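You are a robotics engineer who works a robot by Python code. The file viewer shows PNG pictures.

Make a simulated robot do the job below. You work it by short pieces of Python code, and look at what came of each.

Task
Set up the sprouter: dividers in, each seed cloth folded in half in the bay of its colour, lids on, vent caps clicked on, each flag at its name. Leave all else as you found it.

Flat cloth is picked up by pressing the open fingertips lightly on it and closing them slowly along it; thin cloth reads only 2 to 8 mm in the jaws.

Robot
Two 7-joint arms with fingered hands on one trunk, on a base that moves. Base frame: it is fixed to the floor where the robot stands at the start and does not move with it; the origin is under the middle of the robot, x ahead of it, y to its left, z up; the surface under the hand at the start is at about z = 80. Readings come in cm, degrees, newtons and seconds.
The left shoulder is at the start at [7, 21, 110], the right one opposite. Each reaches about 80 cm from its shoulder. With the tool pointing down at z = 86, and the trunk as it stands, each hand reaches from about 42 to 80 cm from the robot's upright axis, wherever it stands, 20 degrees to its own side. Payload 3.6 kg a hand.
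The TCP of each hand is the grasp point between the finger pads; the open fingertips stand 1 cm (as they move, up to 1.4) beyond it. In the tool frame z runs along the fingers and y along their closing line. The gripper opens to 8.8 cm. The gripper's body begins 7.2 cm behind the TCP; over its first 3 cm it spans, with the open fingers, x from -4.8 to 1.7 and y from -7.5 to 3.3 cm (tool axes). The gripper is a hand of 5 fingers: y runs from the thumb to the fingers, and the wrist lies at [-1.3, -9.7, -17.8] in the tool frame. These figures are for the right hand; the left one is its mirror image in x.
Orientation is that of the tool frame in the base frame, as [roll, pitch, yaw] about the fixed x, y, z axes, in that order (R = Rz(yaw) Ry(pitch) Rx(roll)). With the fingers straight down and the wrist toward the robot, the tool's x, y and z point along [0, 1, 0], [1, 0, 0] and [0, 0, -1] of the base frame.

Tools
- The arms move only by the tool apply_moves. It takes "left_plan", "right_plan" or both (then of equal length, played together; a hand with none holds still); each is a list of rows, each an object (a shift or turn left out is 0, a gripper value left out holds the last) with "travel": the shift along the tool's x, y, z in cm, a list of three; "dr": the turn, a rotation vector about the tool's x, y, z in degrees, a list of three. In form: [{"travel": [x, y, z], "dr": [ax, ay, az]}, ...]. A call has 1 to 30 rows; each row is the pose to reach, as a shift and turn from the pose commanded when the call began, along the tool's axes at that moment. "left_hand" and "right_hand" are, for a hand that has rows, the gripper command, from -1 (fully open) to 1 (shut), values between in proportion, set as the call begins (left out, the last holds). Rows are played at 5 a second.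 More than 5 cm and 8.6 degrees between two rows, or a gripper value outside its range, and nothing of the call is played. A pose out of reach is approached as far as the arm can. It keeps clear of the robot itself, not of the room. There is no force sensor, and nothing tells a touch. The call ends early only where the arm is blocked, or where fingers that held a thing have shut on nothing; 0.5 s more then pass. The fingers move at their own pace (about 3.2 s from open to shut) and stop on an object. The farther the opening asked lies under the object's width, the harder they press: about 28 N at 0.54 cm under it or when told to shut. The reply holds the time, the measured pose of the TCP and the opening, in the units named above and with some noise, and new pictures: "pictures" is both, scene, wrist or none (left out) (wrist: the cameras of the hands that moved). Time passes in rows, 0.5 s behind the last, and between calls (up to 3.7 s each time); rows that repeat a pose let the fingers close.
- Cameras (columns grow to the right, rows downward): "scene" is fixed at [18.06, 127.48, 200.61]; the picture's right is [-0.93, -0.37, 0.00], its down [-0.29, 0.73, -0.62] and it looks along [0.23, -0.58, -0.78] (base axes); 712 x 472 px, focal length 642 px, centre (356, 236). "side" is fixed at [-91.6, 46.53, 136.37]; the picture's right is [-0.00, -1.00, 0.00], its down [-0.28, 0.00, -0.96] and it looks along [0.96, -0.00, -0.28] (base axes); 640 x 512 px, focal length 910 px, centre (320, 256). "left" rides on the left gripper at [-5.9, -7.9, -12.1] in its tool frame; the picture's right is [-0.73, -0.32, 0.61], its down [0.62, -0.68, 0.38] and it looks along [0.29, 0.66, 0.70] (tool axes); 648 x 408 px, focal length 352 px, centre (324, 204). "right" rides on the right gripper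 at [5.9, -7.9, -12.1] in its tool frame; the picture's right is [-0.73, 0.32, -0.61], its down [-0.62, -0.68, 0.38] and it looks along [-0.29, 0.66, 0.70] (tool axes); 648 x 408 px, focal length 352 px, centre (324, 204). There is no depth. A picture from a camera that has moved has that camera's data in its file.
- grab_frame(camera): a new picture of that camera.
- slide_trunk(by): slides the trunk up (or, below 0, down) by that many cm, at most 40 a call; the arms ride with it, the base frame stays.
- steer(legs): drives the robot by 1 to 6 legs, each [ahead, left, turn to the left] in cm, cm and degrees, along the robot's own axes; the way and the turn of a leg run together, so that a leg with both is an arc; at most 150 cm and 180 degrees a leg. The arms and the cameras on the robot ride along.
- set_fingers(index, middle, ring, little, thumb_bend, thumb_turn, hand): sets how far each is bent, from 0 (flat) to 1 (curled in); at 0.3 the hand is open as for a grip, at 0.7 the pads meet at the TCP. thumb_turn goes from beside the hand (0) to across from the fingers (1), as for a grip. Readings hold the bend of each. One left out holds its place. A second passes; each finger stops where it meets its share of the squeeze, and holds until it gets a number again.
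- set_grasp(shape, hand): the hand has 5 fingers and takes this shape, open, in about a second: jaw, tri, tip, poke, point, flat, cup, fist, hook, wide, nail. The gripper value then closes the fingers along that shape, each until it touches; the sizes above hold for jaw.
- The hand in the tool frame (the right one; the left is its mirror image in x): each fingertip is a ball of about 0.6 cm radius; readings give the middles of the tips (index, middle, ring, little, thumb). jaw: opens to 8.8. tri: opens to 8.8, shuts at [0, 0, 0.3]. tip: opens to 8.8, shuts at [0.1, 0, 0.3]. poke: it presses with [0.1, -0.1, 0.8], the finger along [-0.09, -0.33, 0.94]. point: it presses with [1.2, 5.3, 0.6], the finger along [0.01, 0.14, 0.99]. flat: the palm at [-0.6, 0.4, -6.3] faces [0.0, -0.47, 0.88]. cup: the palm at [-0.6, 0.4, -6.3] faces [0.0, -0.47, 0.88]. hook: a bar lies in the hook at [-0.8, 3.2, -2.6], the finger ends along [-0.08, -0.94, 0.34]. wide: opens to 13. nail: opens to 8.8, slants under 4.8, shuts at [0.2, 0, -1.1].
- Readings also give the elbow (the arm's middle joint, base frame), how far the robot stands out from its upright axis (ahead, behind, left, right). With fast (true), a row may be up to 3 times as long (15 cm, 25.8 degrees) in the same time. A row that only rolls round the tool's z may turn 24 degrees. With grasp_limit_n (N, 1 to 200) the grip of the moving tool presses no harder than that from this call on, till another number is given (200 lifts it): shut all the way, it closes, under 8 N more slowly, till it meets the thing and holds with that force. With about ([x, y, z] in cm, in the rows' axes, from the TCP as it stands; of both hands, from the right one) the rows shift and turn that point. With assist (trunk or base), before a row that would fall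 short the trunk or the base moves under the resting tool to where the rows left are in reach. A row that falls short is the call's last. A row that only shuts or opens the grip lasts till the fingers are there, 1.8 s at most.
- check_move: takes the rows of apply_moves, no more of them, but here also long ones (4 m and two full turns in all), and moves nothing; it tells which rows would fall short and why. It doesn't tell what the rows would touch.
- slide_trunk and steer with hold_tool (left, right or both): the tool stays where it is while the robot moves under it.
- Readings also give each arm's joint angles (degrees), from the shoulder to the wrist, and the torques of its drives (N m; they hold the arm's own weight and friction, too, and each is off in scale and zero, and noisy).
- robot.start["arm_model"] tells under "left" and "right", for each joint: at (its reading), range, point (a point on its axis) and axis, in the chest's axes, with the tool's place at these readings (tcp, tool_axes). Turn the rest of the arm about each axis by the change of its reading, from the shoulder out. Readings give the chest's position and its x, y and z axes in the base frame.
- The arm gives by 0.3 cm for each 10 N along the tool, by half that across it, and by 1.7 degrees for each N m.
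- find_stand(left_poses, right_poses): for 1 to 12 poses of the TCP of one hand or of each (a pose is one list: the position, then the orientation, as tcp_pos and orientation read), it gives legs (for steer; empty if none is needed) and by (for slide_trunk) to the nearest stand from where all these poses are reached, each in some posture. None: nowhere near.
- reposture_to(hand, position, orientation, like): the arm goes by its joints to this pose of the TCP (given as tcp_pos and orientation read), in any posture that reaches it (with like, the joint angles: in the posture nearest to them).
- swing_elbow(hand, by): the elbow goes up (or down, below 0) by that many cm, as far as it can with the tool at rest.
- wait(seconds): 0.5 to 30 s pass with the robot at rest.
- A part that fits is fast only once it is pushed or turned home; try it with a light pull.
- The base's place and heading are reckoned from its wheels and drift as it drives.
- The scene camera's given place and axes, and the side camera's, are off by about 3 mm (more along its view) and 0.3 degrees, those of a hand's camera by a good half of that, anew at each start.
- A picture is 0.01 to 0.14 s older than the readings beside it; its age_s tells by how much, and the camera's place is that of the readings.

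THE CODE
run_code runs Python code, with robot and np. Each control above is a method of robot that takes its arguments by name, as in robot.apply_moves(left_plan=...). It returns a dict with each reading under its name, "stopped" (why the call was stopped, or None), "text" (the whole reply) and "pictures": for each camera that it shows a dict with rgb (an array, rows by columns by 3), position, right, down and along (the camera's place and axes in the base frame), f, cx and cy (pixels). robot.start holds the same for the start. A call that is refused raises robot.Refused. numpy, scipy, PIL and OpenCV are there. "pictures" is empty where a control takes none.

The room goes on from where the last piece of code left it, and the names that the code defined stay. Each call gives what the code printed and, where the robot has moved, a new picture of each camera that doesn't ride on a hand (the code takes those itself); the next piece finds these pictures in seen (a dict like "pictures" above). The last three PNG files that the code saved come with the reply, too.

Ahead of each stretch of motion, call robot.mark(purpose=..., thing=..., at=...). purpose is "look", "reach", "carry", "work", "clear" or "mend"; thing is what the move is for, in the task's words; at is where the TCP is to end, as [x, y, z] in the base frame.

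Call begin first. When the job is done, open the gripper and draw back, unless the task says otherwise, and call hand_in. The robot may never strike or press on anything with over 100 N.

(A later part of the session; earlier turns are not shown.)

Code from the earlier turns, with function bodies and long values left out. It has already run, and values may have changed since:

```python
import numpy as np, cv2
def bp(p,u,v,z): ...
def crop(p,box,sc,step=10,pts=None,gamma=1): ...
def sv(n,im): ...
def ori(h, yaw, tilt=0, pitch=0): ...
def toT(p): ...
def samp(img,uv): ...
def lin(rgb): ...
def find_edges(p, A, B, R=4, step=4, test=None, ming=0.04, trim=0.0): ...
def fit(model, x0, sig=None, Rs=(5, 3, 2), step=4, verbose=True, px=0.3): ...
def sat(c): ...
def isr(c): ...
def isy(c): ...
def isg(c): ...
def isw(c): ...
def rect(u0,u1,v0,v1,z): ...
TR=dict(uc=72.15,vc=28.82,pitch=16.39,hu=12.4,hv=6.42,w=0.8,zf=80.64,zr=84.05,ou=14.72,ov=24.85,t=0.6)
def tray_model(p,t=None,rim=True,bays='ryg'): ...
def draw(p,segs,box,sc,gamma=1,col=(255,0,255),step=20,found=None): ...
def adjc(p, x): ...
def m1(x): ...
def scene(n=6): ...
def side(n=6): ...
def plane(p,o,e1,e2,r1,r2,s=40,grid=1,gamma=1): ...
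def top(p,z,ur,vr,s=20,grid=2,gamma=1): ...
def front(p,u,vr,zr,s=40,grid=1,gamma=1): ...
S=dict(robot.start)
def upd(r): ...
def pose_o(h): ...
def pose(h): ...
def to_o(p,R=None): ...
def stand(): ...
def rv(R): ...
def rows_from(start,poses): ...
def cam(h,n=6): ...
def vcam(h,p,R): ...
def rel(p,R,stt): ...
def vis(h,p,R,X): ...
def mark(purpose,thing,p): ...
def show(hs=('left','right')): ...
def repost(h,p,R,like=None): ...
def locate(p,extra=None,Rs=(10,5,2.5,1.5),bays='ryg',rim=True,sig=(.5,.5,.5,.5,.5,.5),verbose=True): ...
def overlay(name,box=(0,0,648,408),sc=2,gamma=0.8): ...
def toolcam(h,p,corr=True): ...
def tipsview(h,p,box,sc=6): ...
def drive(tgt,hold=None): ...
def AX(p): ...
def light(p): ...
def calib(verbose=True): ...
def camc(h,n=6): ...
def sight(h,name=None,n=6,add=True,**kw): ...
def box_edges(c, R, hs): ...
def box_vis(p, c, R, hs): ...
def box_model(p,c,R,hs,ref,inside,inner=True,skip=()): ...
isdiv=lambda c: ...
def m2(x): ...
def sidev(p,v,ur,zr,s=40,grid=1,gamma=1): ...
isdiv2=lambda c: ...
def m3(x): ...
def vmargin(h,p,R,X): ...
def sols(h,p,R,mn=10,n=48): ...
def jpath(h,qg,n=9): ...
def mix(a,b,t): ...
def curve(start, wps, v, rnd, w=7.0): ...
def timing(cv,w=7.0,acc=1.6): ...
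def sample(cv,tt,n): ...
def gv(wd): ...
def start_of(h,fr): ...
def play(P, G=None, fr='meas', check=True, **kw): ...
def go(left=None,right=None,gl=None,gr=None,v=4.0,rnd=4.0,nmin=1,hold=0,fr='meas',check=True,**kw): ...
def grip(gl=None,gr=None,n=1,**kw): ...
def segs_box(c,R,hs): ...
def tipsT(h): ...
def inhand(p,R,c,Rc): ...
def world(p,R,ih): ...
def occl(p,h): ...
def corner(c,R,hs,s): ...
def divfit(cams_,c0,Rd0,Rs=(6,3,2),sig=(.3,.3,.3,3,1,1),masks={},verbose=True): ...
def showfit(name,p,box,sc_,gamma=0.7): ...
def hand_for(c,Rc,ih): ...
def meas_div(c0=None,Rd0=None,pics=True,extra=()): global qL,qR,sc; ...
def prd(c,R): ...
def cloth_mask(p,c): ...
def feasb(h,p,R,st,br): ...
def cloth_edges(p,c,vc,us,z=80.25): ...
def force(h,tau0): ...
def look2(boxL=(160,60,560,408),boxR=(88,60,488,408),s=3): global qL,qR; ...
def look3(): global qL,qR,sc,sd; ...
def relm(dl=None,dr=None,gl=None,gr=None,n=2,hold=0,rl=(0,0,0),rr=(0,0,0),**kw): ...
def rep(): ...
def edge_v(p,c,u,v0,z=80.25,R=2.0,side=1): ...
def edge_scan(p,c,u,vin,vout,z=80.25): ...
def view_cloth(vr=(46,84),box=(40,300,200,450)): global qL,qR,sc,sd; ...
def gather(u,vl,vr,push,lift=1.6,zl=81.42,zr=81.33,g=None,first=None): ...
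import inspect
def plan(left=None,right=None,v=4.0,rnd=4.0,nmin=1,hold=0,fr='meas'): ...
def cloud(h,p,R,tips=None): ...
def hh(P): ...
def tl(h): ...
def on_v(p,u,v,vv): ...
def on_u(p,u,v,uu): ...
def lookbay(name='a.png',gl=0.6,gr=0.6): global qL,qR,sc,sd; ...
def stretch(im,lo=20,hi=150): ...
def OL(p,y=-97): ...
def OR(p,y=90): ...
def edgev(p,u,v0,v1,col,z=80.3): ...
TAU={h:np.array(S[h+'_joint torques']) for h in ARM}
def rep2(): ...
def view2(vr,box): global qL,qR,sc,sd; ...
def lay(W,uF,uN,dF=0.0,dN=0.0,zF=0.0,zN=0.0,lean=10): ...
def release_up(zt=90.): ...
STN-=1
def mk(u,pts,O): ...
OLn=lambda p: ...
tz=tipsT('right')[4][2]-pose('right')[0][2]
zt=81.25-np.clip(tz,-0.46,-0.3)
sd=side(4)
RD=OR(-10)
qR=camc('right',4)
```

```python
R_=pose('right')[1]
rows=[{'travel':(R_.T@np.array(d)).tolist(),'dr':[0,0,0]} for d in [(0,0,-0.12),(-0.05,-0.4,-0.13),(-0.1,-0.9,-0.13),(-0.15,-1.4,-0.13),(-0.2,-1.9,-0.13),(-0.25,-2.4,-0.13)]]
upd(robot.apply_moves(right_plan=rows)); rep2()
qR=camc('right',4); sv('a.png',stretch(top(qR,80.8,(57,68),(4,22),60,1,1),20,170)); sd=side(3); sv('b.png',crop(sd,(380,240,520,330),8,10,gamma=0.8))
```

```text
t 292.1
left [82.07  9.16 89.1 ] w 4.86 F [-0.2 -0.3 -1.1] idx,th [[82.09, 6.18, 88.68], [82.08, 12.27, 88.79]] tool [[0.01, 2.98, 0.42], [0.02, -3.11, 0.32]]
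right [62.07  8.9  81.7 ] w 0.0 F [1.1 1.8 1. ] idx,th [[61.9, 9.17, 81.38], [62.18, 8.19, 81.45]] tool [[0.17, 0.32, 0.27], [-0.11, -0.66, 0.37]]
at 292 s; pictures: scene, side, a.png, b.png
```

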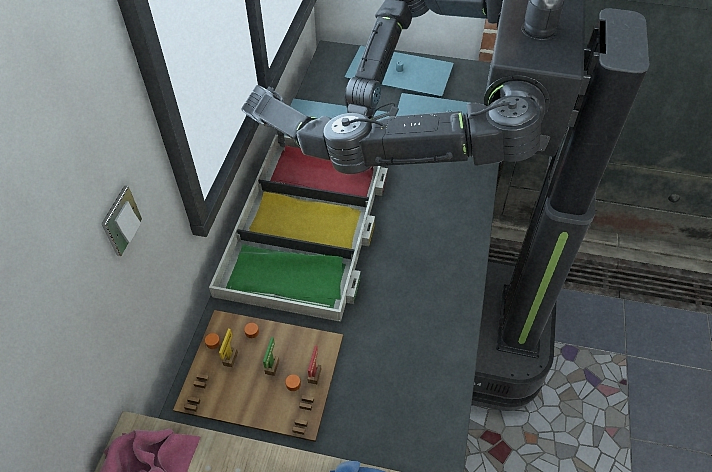

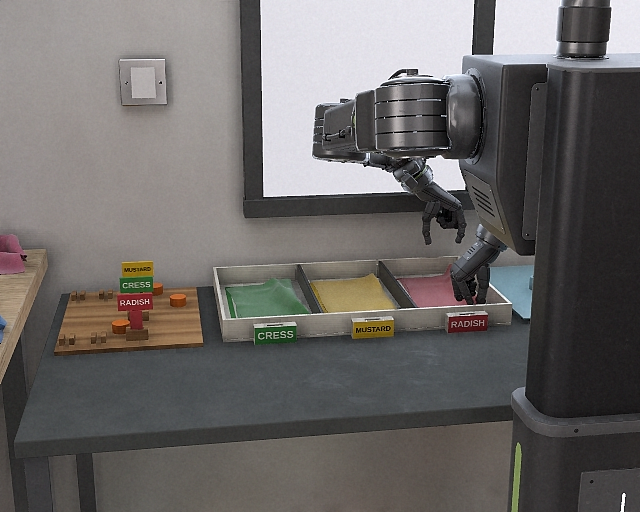

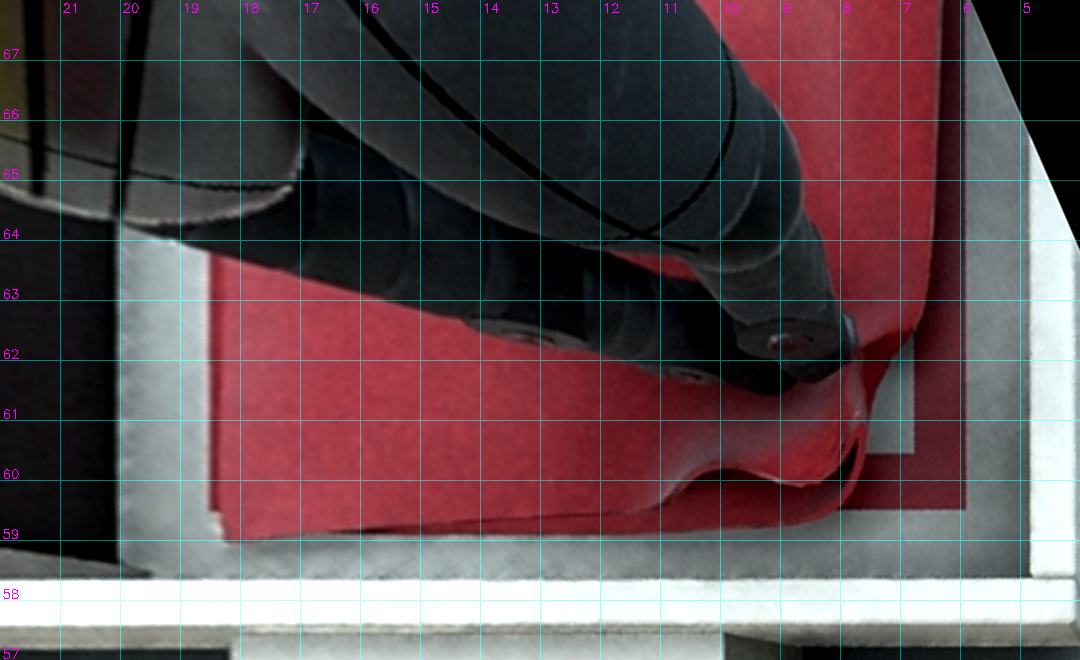

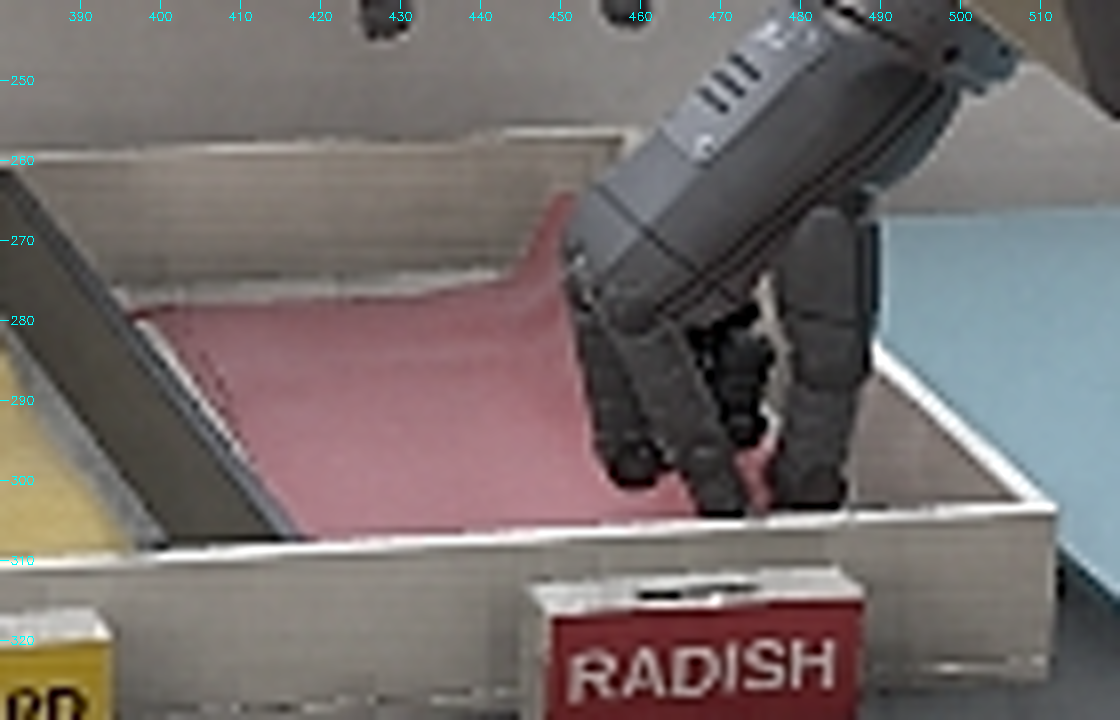

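```python
mark('clear','red seed cloth',(66,3,91))
go(right=[(pose('right')[0]+[0,0.2,2.0],RD,1.0),(np.array([63,8,87.5]),OR(-2,86)),(np.array([66,3,91]),OR(0,75))],v=2.2,rnd=1.5); show()
qR=camc('right',6); qL=camc('left',6); sc=scene(6); sd=side(4)
sv('a.png',np.hstack([top(qL,80.9,(56,88),(2,24),26,2,0.7),top(qR,80.9,(56,88),(2,24),26,2,0.7),top(sc,80.9,(56,88),(2,24),26,2,0.7)]))
sv('b.png',np.hstack([crop(qL,(280,120,648,408),2.5,20,gamma=0.7),crop(sd,(380,240,520,330),8,10,gamma=0.8)]))
sv('c.png',crop(qR,(0,0,648,408),2.2,40,gamma=0.7))
```

```text
t 294.1 stopped None stand [ 21.74   9.46  -0.72 120.62]
left [82.06  9.13 89.1 ] y [ 0.003 -1.    -0.   ] z [-0.  0. -1.] w 4.86 q [78.5, 12.6, -96.1, 48.6, -58.2, 56.6, 113.2] elb [ 59.  34. 114.]
right [65.93  2.92 90.89] y [0.254 0.967 0.002] z [ 0.     0.002 -1.   ] w 0.0 q [84.2, 44.8, -105.1, 112.4, 84.4, -37.1, -9.7] elb [ 52. -32. 117.]
at 296 s; pictures: scene, side, a.png, c.png
```

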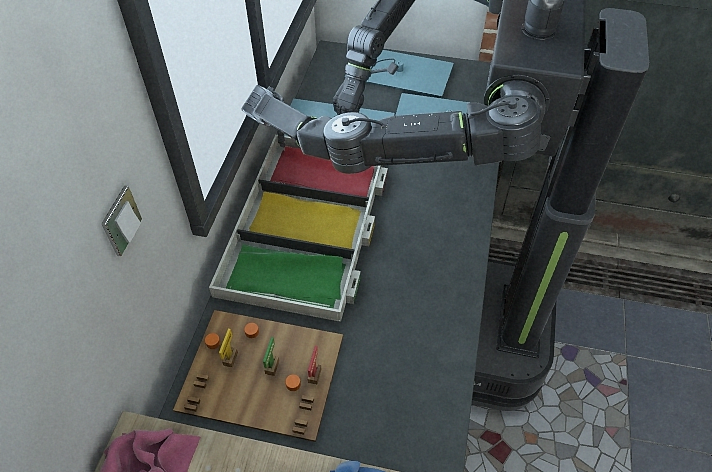

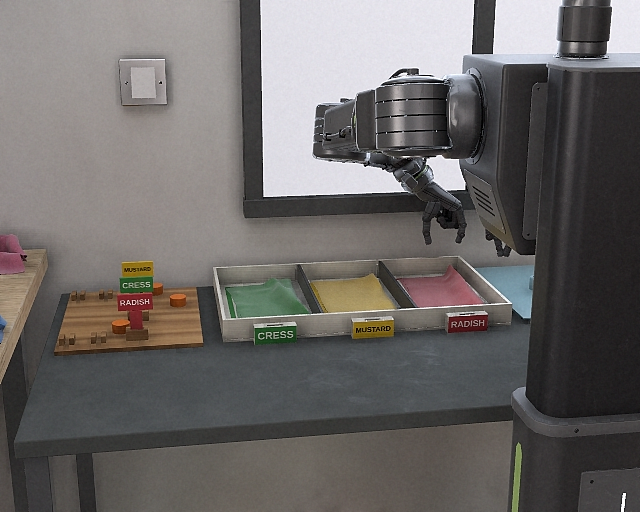

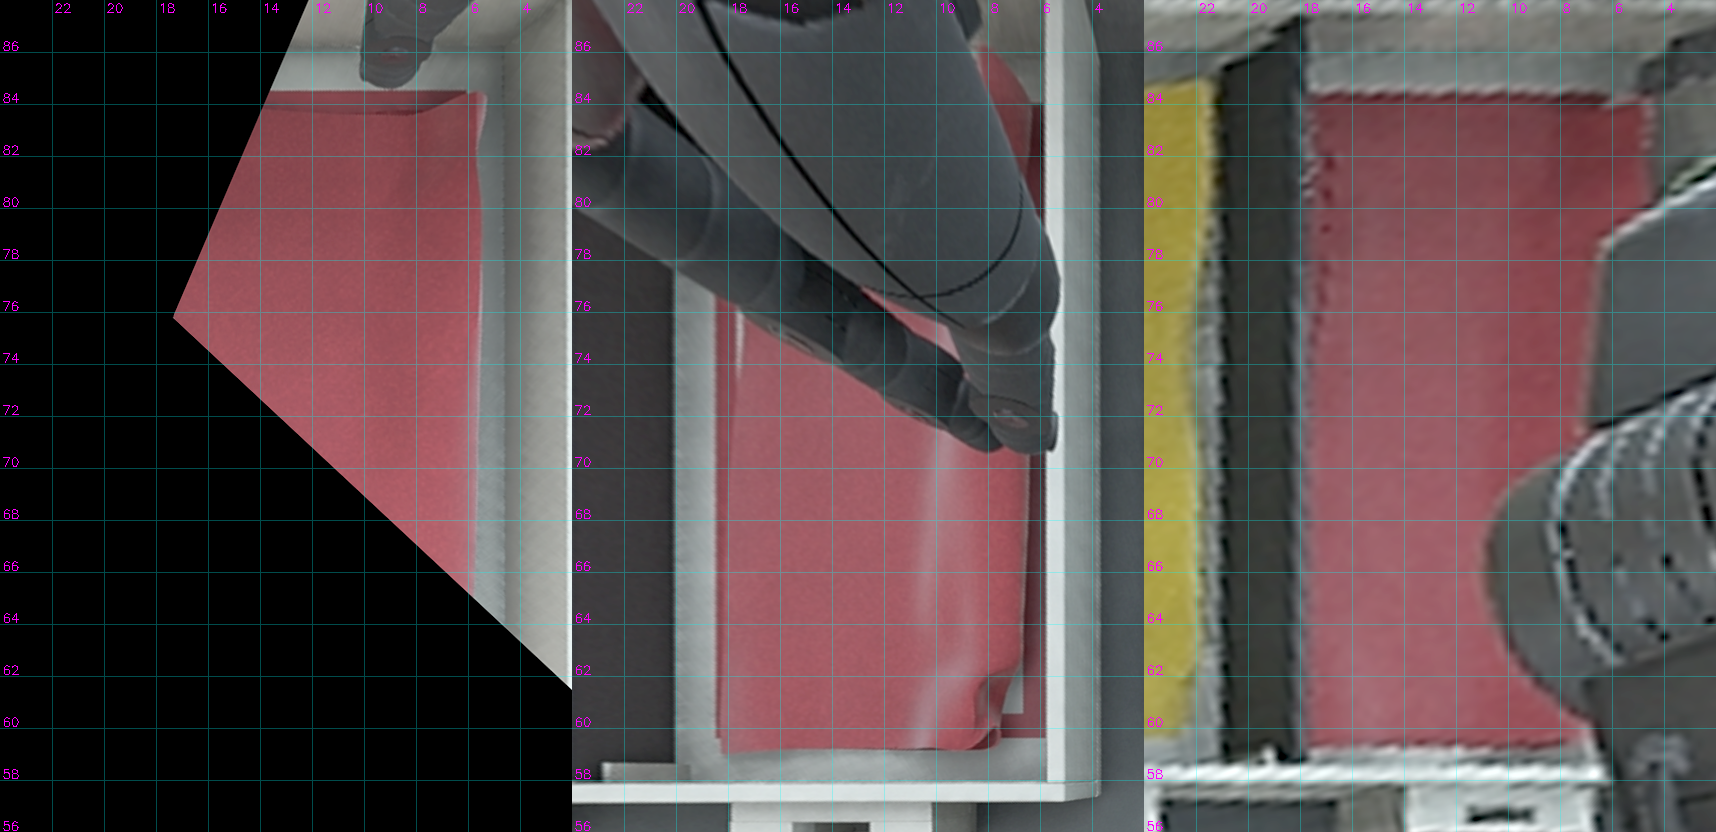

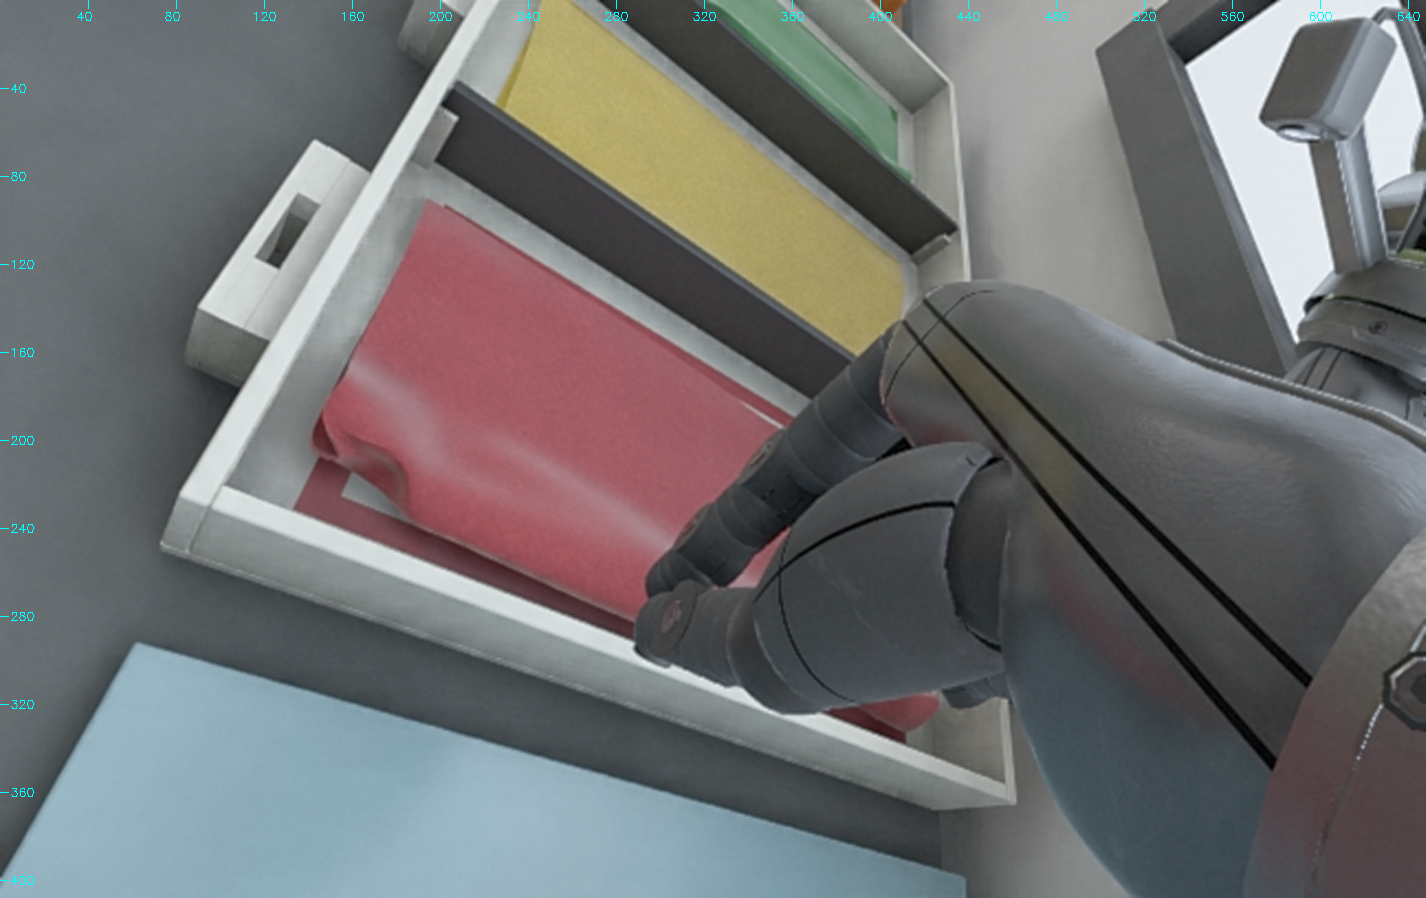

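```python
sv('a.png',crop(qL,(280,200,460,380),4,20,gamma=0.7))
sv('b.png',crop(sd,(210,245,520,325),5.5,10,gamma=0.8))
print(np.round(on_u(sd,451,263.8,83.4),1),np.round(on_u(sd,372,273,84.3),1),np.round(on_u(sd,273,278,84),1))
```

```text
[83.4  6.8 83.5] [84.3 22.7 82.1] [84.  42.3 82.2]
at 296 s; pictures: a.png, b.png
```

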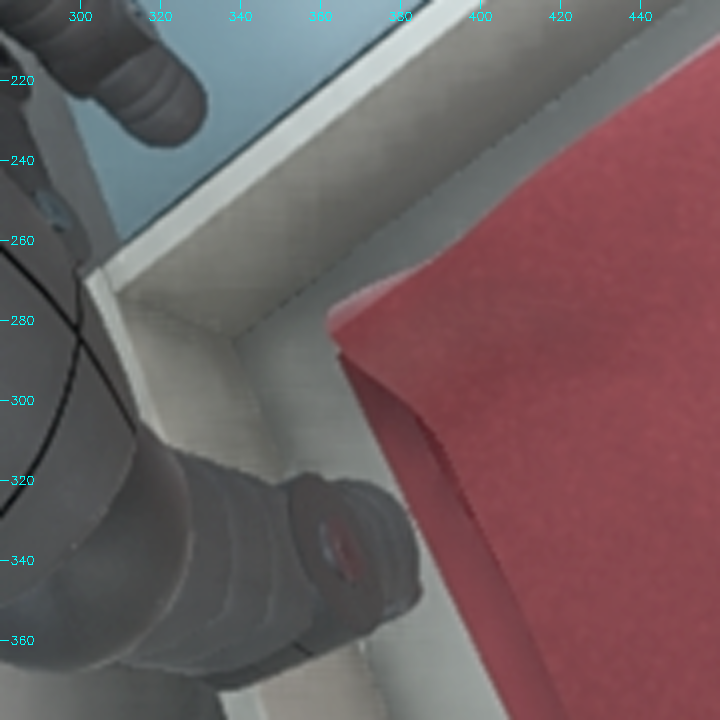

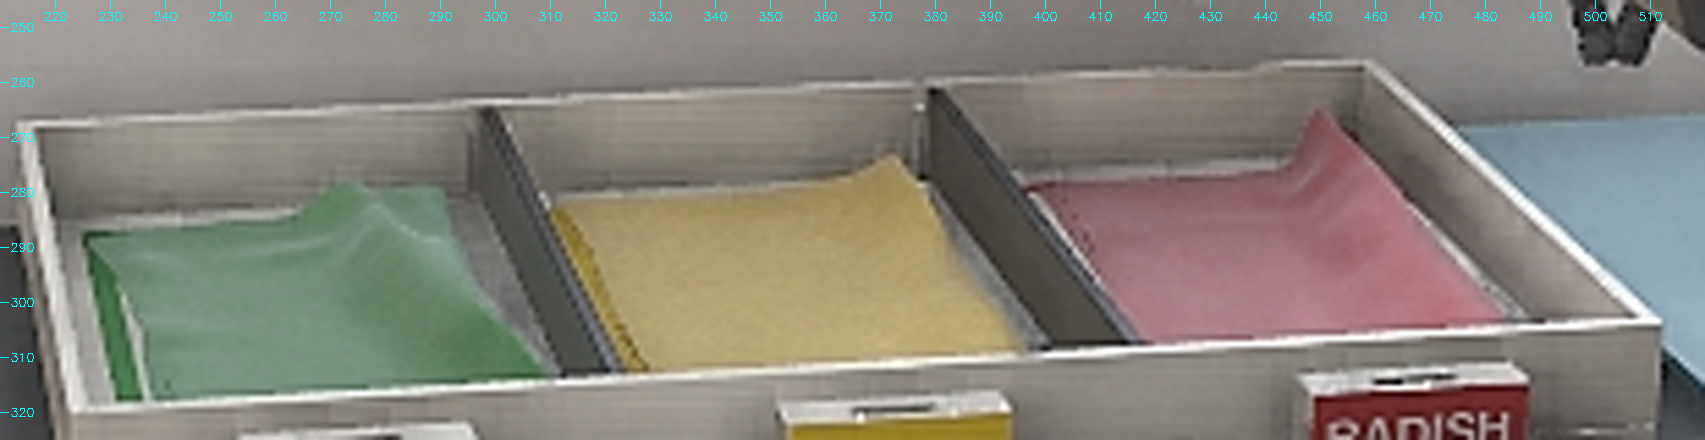

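```python
mark('work','red seed cloth',(82.4,6.9,82.4))
LD=ori('left',-90,0,10)
W=[(np.array([82.4,10.3,85.5]),LD,0.55),(np.array([82.4,10.2,82.45]),LD,1.0),(np.array([82.4,6.9,82.3]),LD,0.8),(np.array([82.3,7.3,86.5]),LD,1.6)]
P=plan(left=W,v=1.5,rnd=0.5); print(len(P['left']),hh(P).min())
play(P,{'left':gv(0)},grasp_limit_n=2)
mark('clear','red seed cloth',(68,33,98))
go(left=[(np.array([79,14,92]),OL(0,-88)),(np.array([68,33,98.]),OL(0,-80))],v=4,rnd=4); show()
qR=camc('right',4); qL=camc('left',4); sc=scene(6); sd=side(4)
sv('a.png',np.hstack([crop(qL,(0,0,648,408),1.4,40,gamma=0.7),crop(qR,(0,0,648,408),1.4,40,gamma=0.7)]))
sv('b.png',crop(sd,(210,245,520,325),5.5,10,gamma=0.8))
sv('c.png',top(sc,80.9,(54,88),(0,56),24,2,0.7))
```

```text
17 10.7
t 304.4 stopped None stand [ 21.74   9.46  -0.72 120.62]
left [68.   33.02 97.88] y [ 0.175 -0.985  0.005] z [ 0.004 -0.004 -1.   ] w 0.0 q [89.4, 69.8, -98.1, 106.2, -63.2, 56.1, 126.1] elb [ 42.  58. 120.]
right [65.95  3.02 90.91] y [0.254 0.967 0.   ] z [-0.  0. -1.] w 0.0 q [84.2, 44.7, -105.1, 112.1, 84.6, -37.2, -10.0] elb [ 52. -32. 117.]
at 306 s; pictures: scene, side, a.png, b.png, c.png
```

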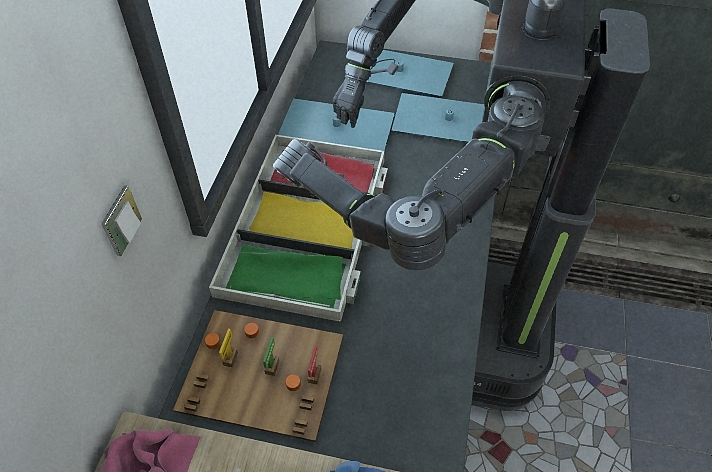

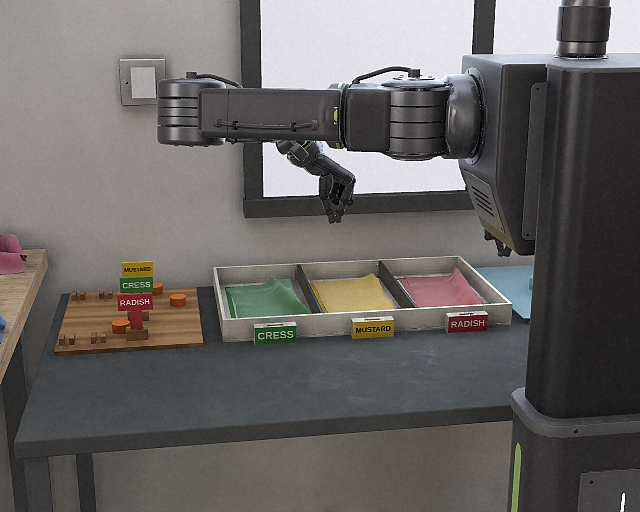

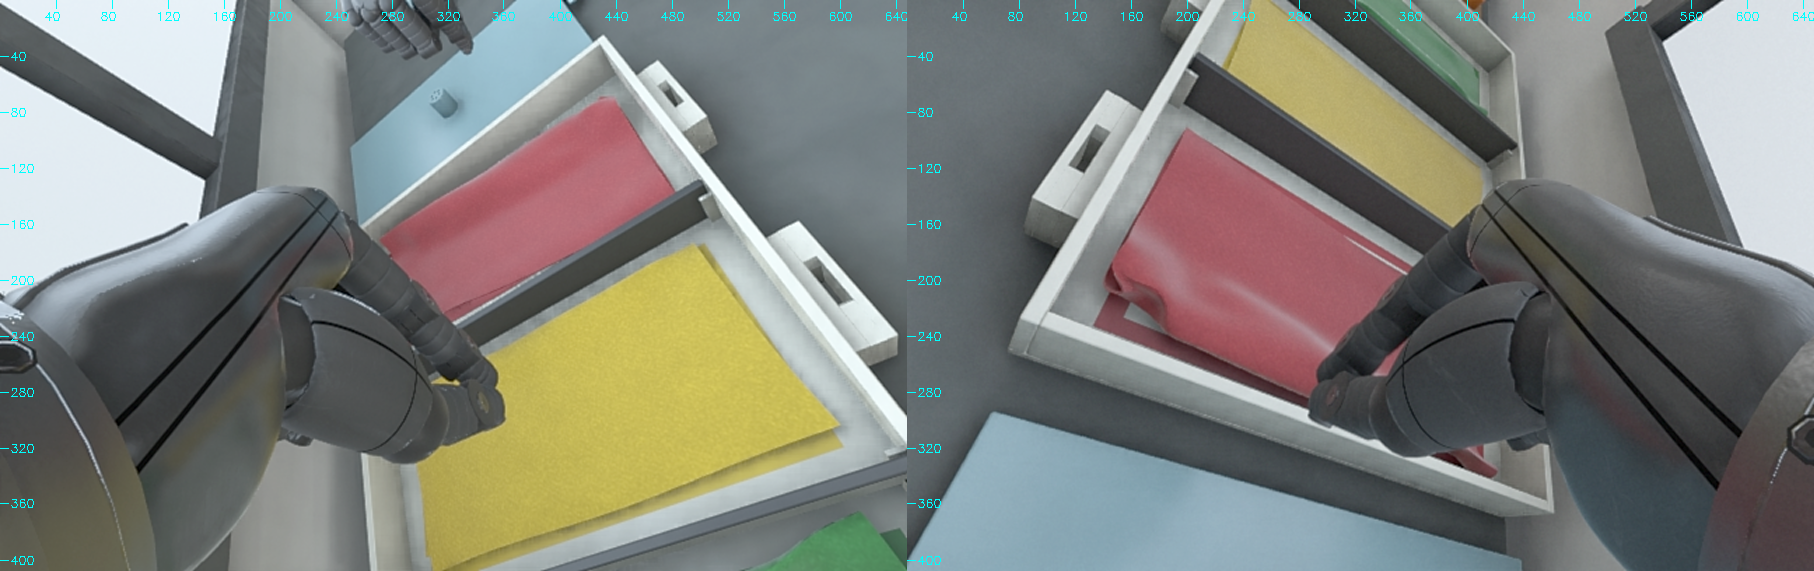

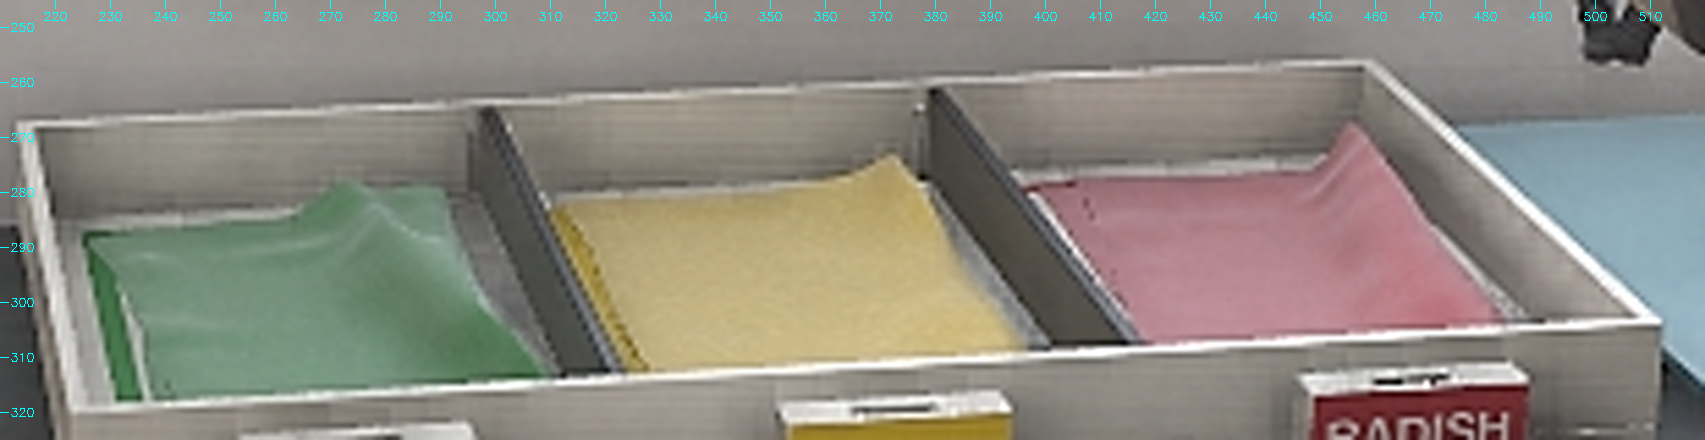

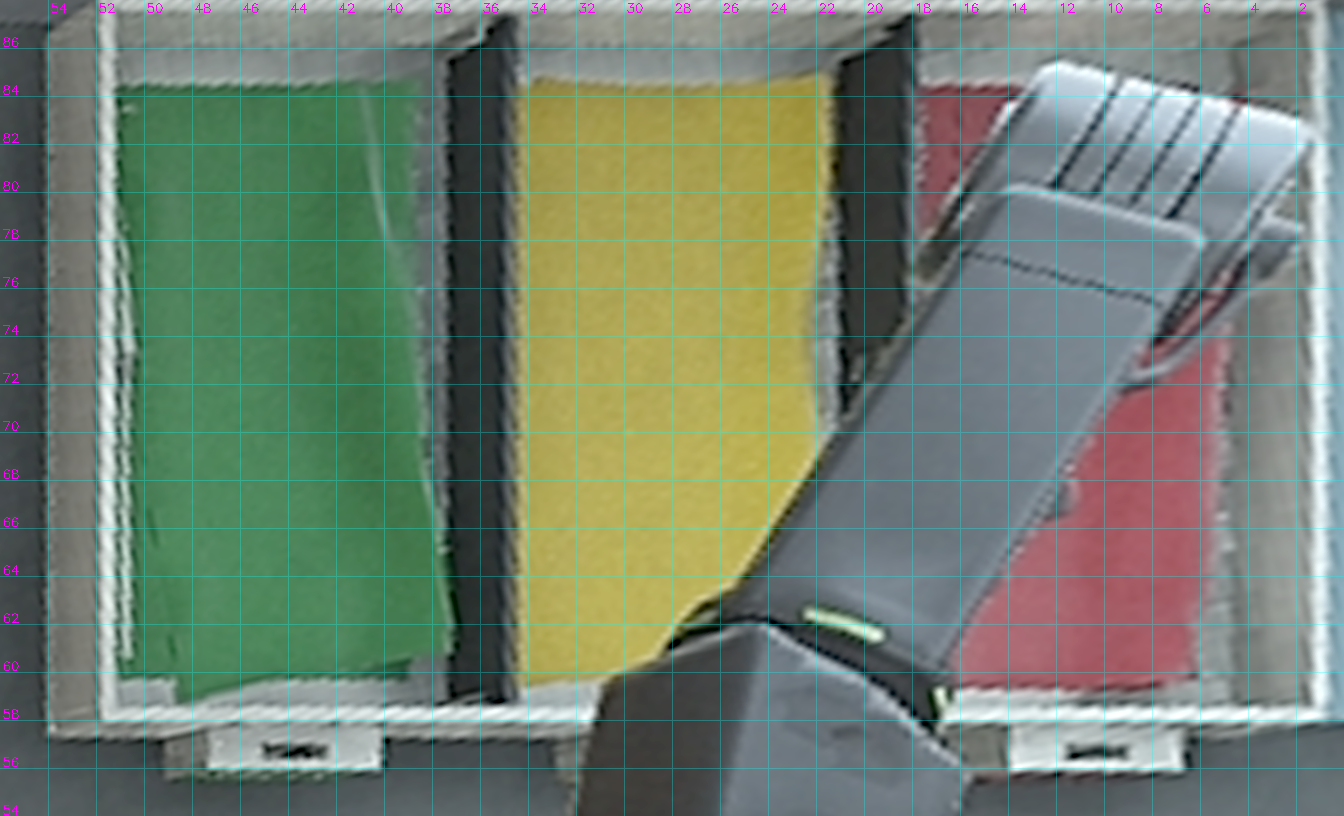

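```python
sv('a.png',stretch(crop(qL,(260,130,420,260),7,10),40,220))
print(np.round(bp(sd,405,278,81.0),1),np.round(bp(sd,397.5,279.5,80.8),1))
STN+=1
q1=sight('left','b.png',add=True,Rs=(8,4,2,1.5),sig=(1,)*6,bays=''); q2=sight('right','c.png',add=True,Rs=(8,4,2,1.5),sig=(1,)*6,bays='')
print(np.round(camc('left',1)['position']-q1['position'],2),np.round(camc('right',1)['position']-q2['position'],2))
calib(); show()
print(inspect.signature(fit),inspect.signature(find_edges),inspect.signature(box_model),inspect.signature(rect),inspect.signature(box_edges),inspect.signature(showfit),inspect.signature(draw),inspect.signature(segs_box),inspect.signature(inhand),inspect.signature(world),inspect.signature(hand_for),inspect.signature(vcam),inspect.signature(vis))
print(TR)
```

```text
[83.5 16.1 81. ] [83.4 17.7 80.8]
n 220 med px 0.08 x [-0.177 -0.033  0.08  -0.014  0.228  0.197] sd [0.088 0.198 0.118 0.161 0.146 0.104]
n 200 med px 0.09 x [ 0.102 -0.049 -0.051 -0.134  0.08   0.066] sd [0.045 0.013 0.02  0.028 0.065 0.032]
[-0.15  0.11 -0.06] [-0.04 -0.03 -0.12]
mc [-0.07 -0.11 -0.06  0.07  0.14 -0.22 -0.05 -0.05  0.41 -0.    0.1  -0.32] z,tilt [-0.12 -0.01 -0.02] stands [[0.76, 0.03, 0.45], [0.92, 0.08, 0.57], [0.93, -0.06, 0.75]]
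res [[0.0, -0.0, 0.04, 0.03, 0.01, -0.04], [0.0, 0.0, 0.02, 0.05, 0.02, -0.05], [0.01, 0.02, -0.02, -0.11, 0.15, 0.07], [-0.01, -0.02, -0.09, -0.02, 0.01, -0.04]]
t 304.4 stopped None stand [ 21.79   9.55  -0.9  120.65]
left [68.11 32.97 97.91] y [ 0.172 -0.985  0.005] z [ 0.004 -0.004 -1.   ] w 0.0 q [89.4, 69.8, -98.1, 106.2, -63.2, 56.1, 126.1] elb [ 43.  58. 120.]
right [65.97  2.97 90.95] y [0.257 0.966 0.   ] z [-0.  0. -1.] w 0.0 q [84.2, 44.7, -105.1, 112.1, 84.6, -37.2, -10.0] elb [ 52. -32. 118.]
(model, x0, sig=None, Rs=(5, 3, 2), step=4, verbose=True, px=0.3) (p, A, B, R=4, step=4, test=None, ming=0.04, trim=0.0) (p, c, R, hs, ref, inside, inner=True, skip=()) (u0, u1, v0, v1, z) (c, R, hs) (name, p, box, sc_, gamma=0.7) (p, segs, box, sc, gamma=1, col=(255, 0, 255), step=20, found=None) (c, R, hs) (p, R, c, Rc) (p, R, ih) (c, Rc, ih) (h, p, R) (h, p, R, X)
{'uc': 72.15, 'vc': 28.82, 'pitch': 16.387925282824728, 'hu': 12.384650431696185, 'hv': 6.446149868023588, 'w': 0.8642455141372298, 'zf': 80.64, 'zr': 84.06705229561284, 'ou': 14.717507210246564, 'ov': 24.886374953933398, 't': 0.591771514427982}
at 311 s; pictures: a.png, b.png, c.png
```

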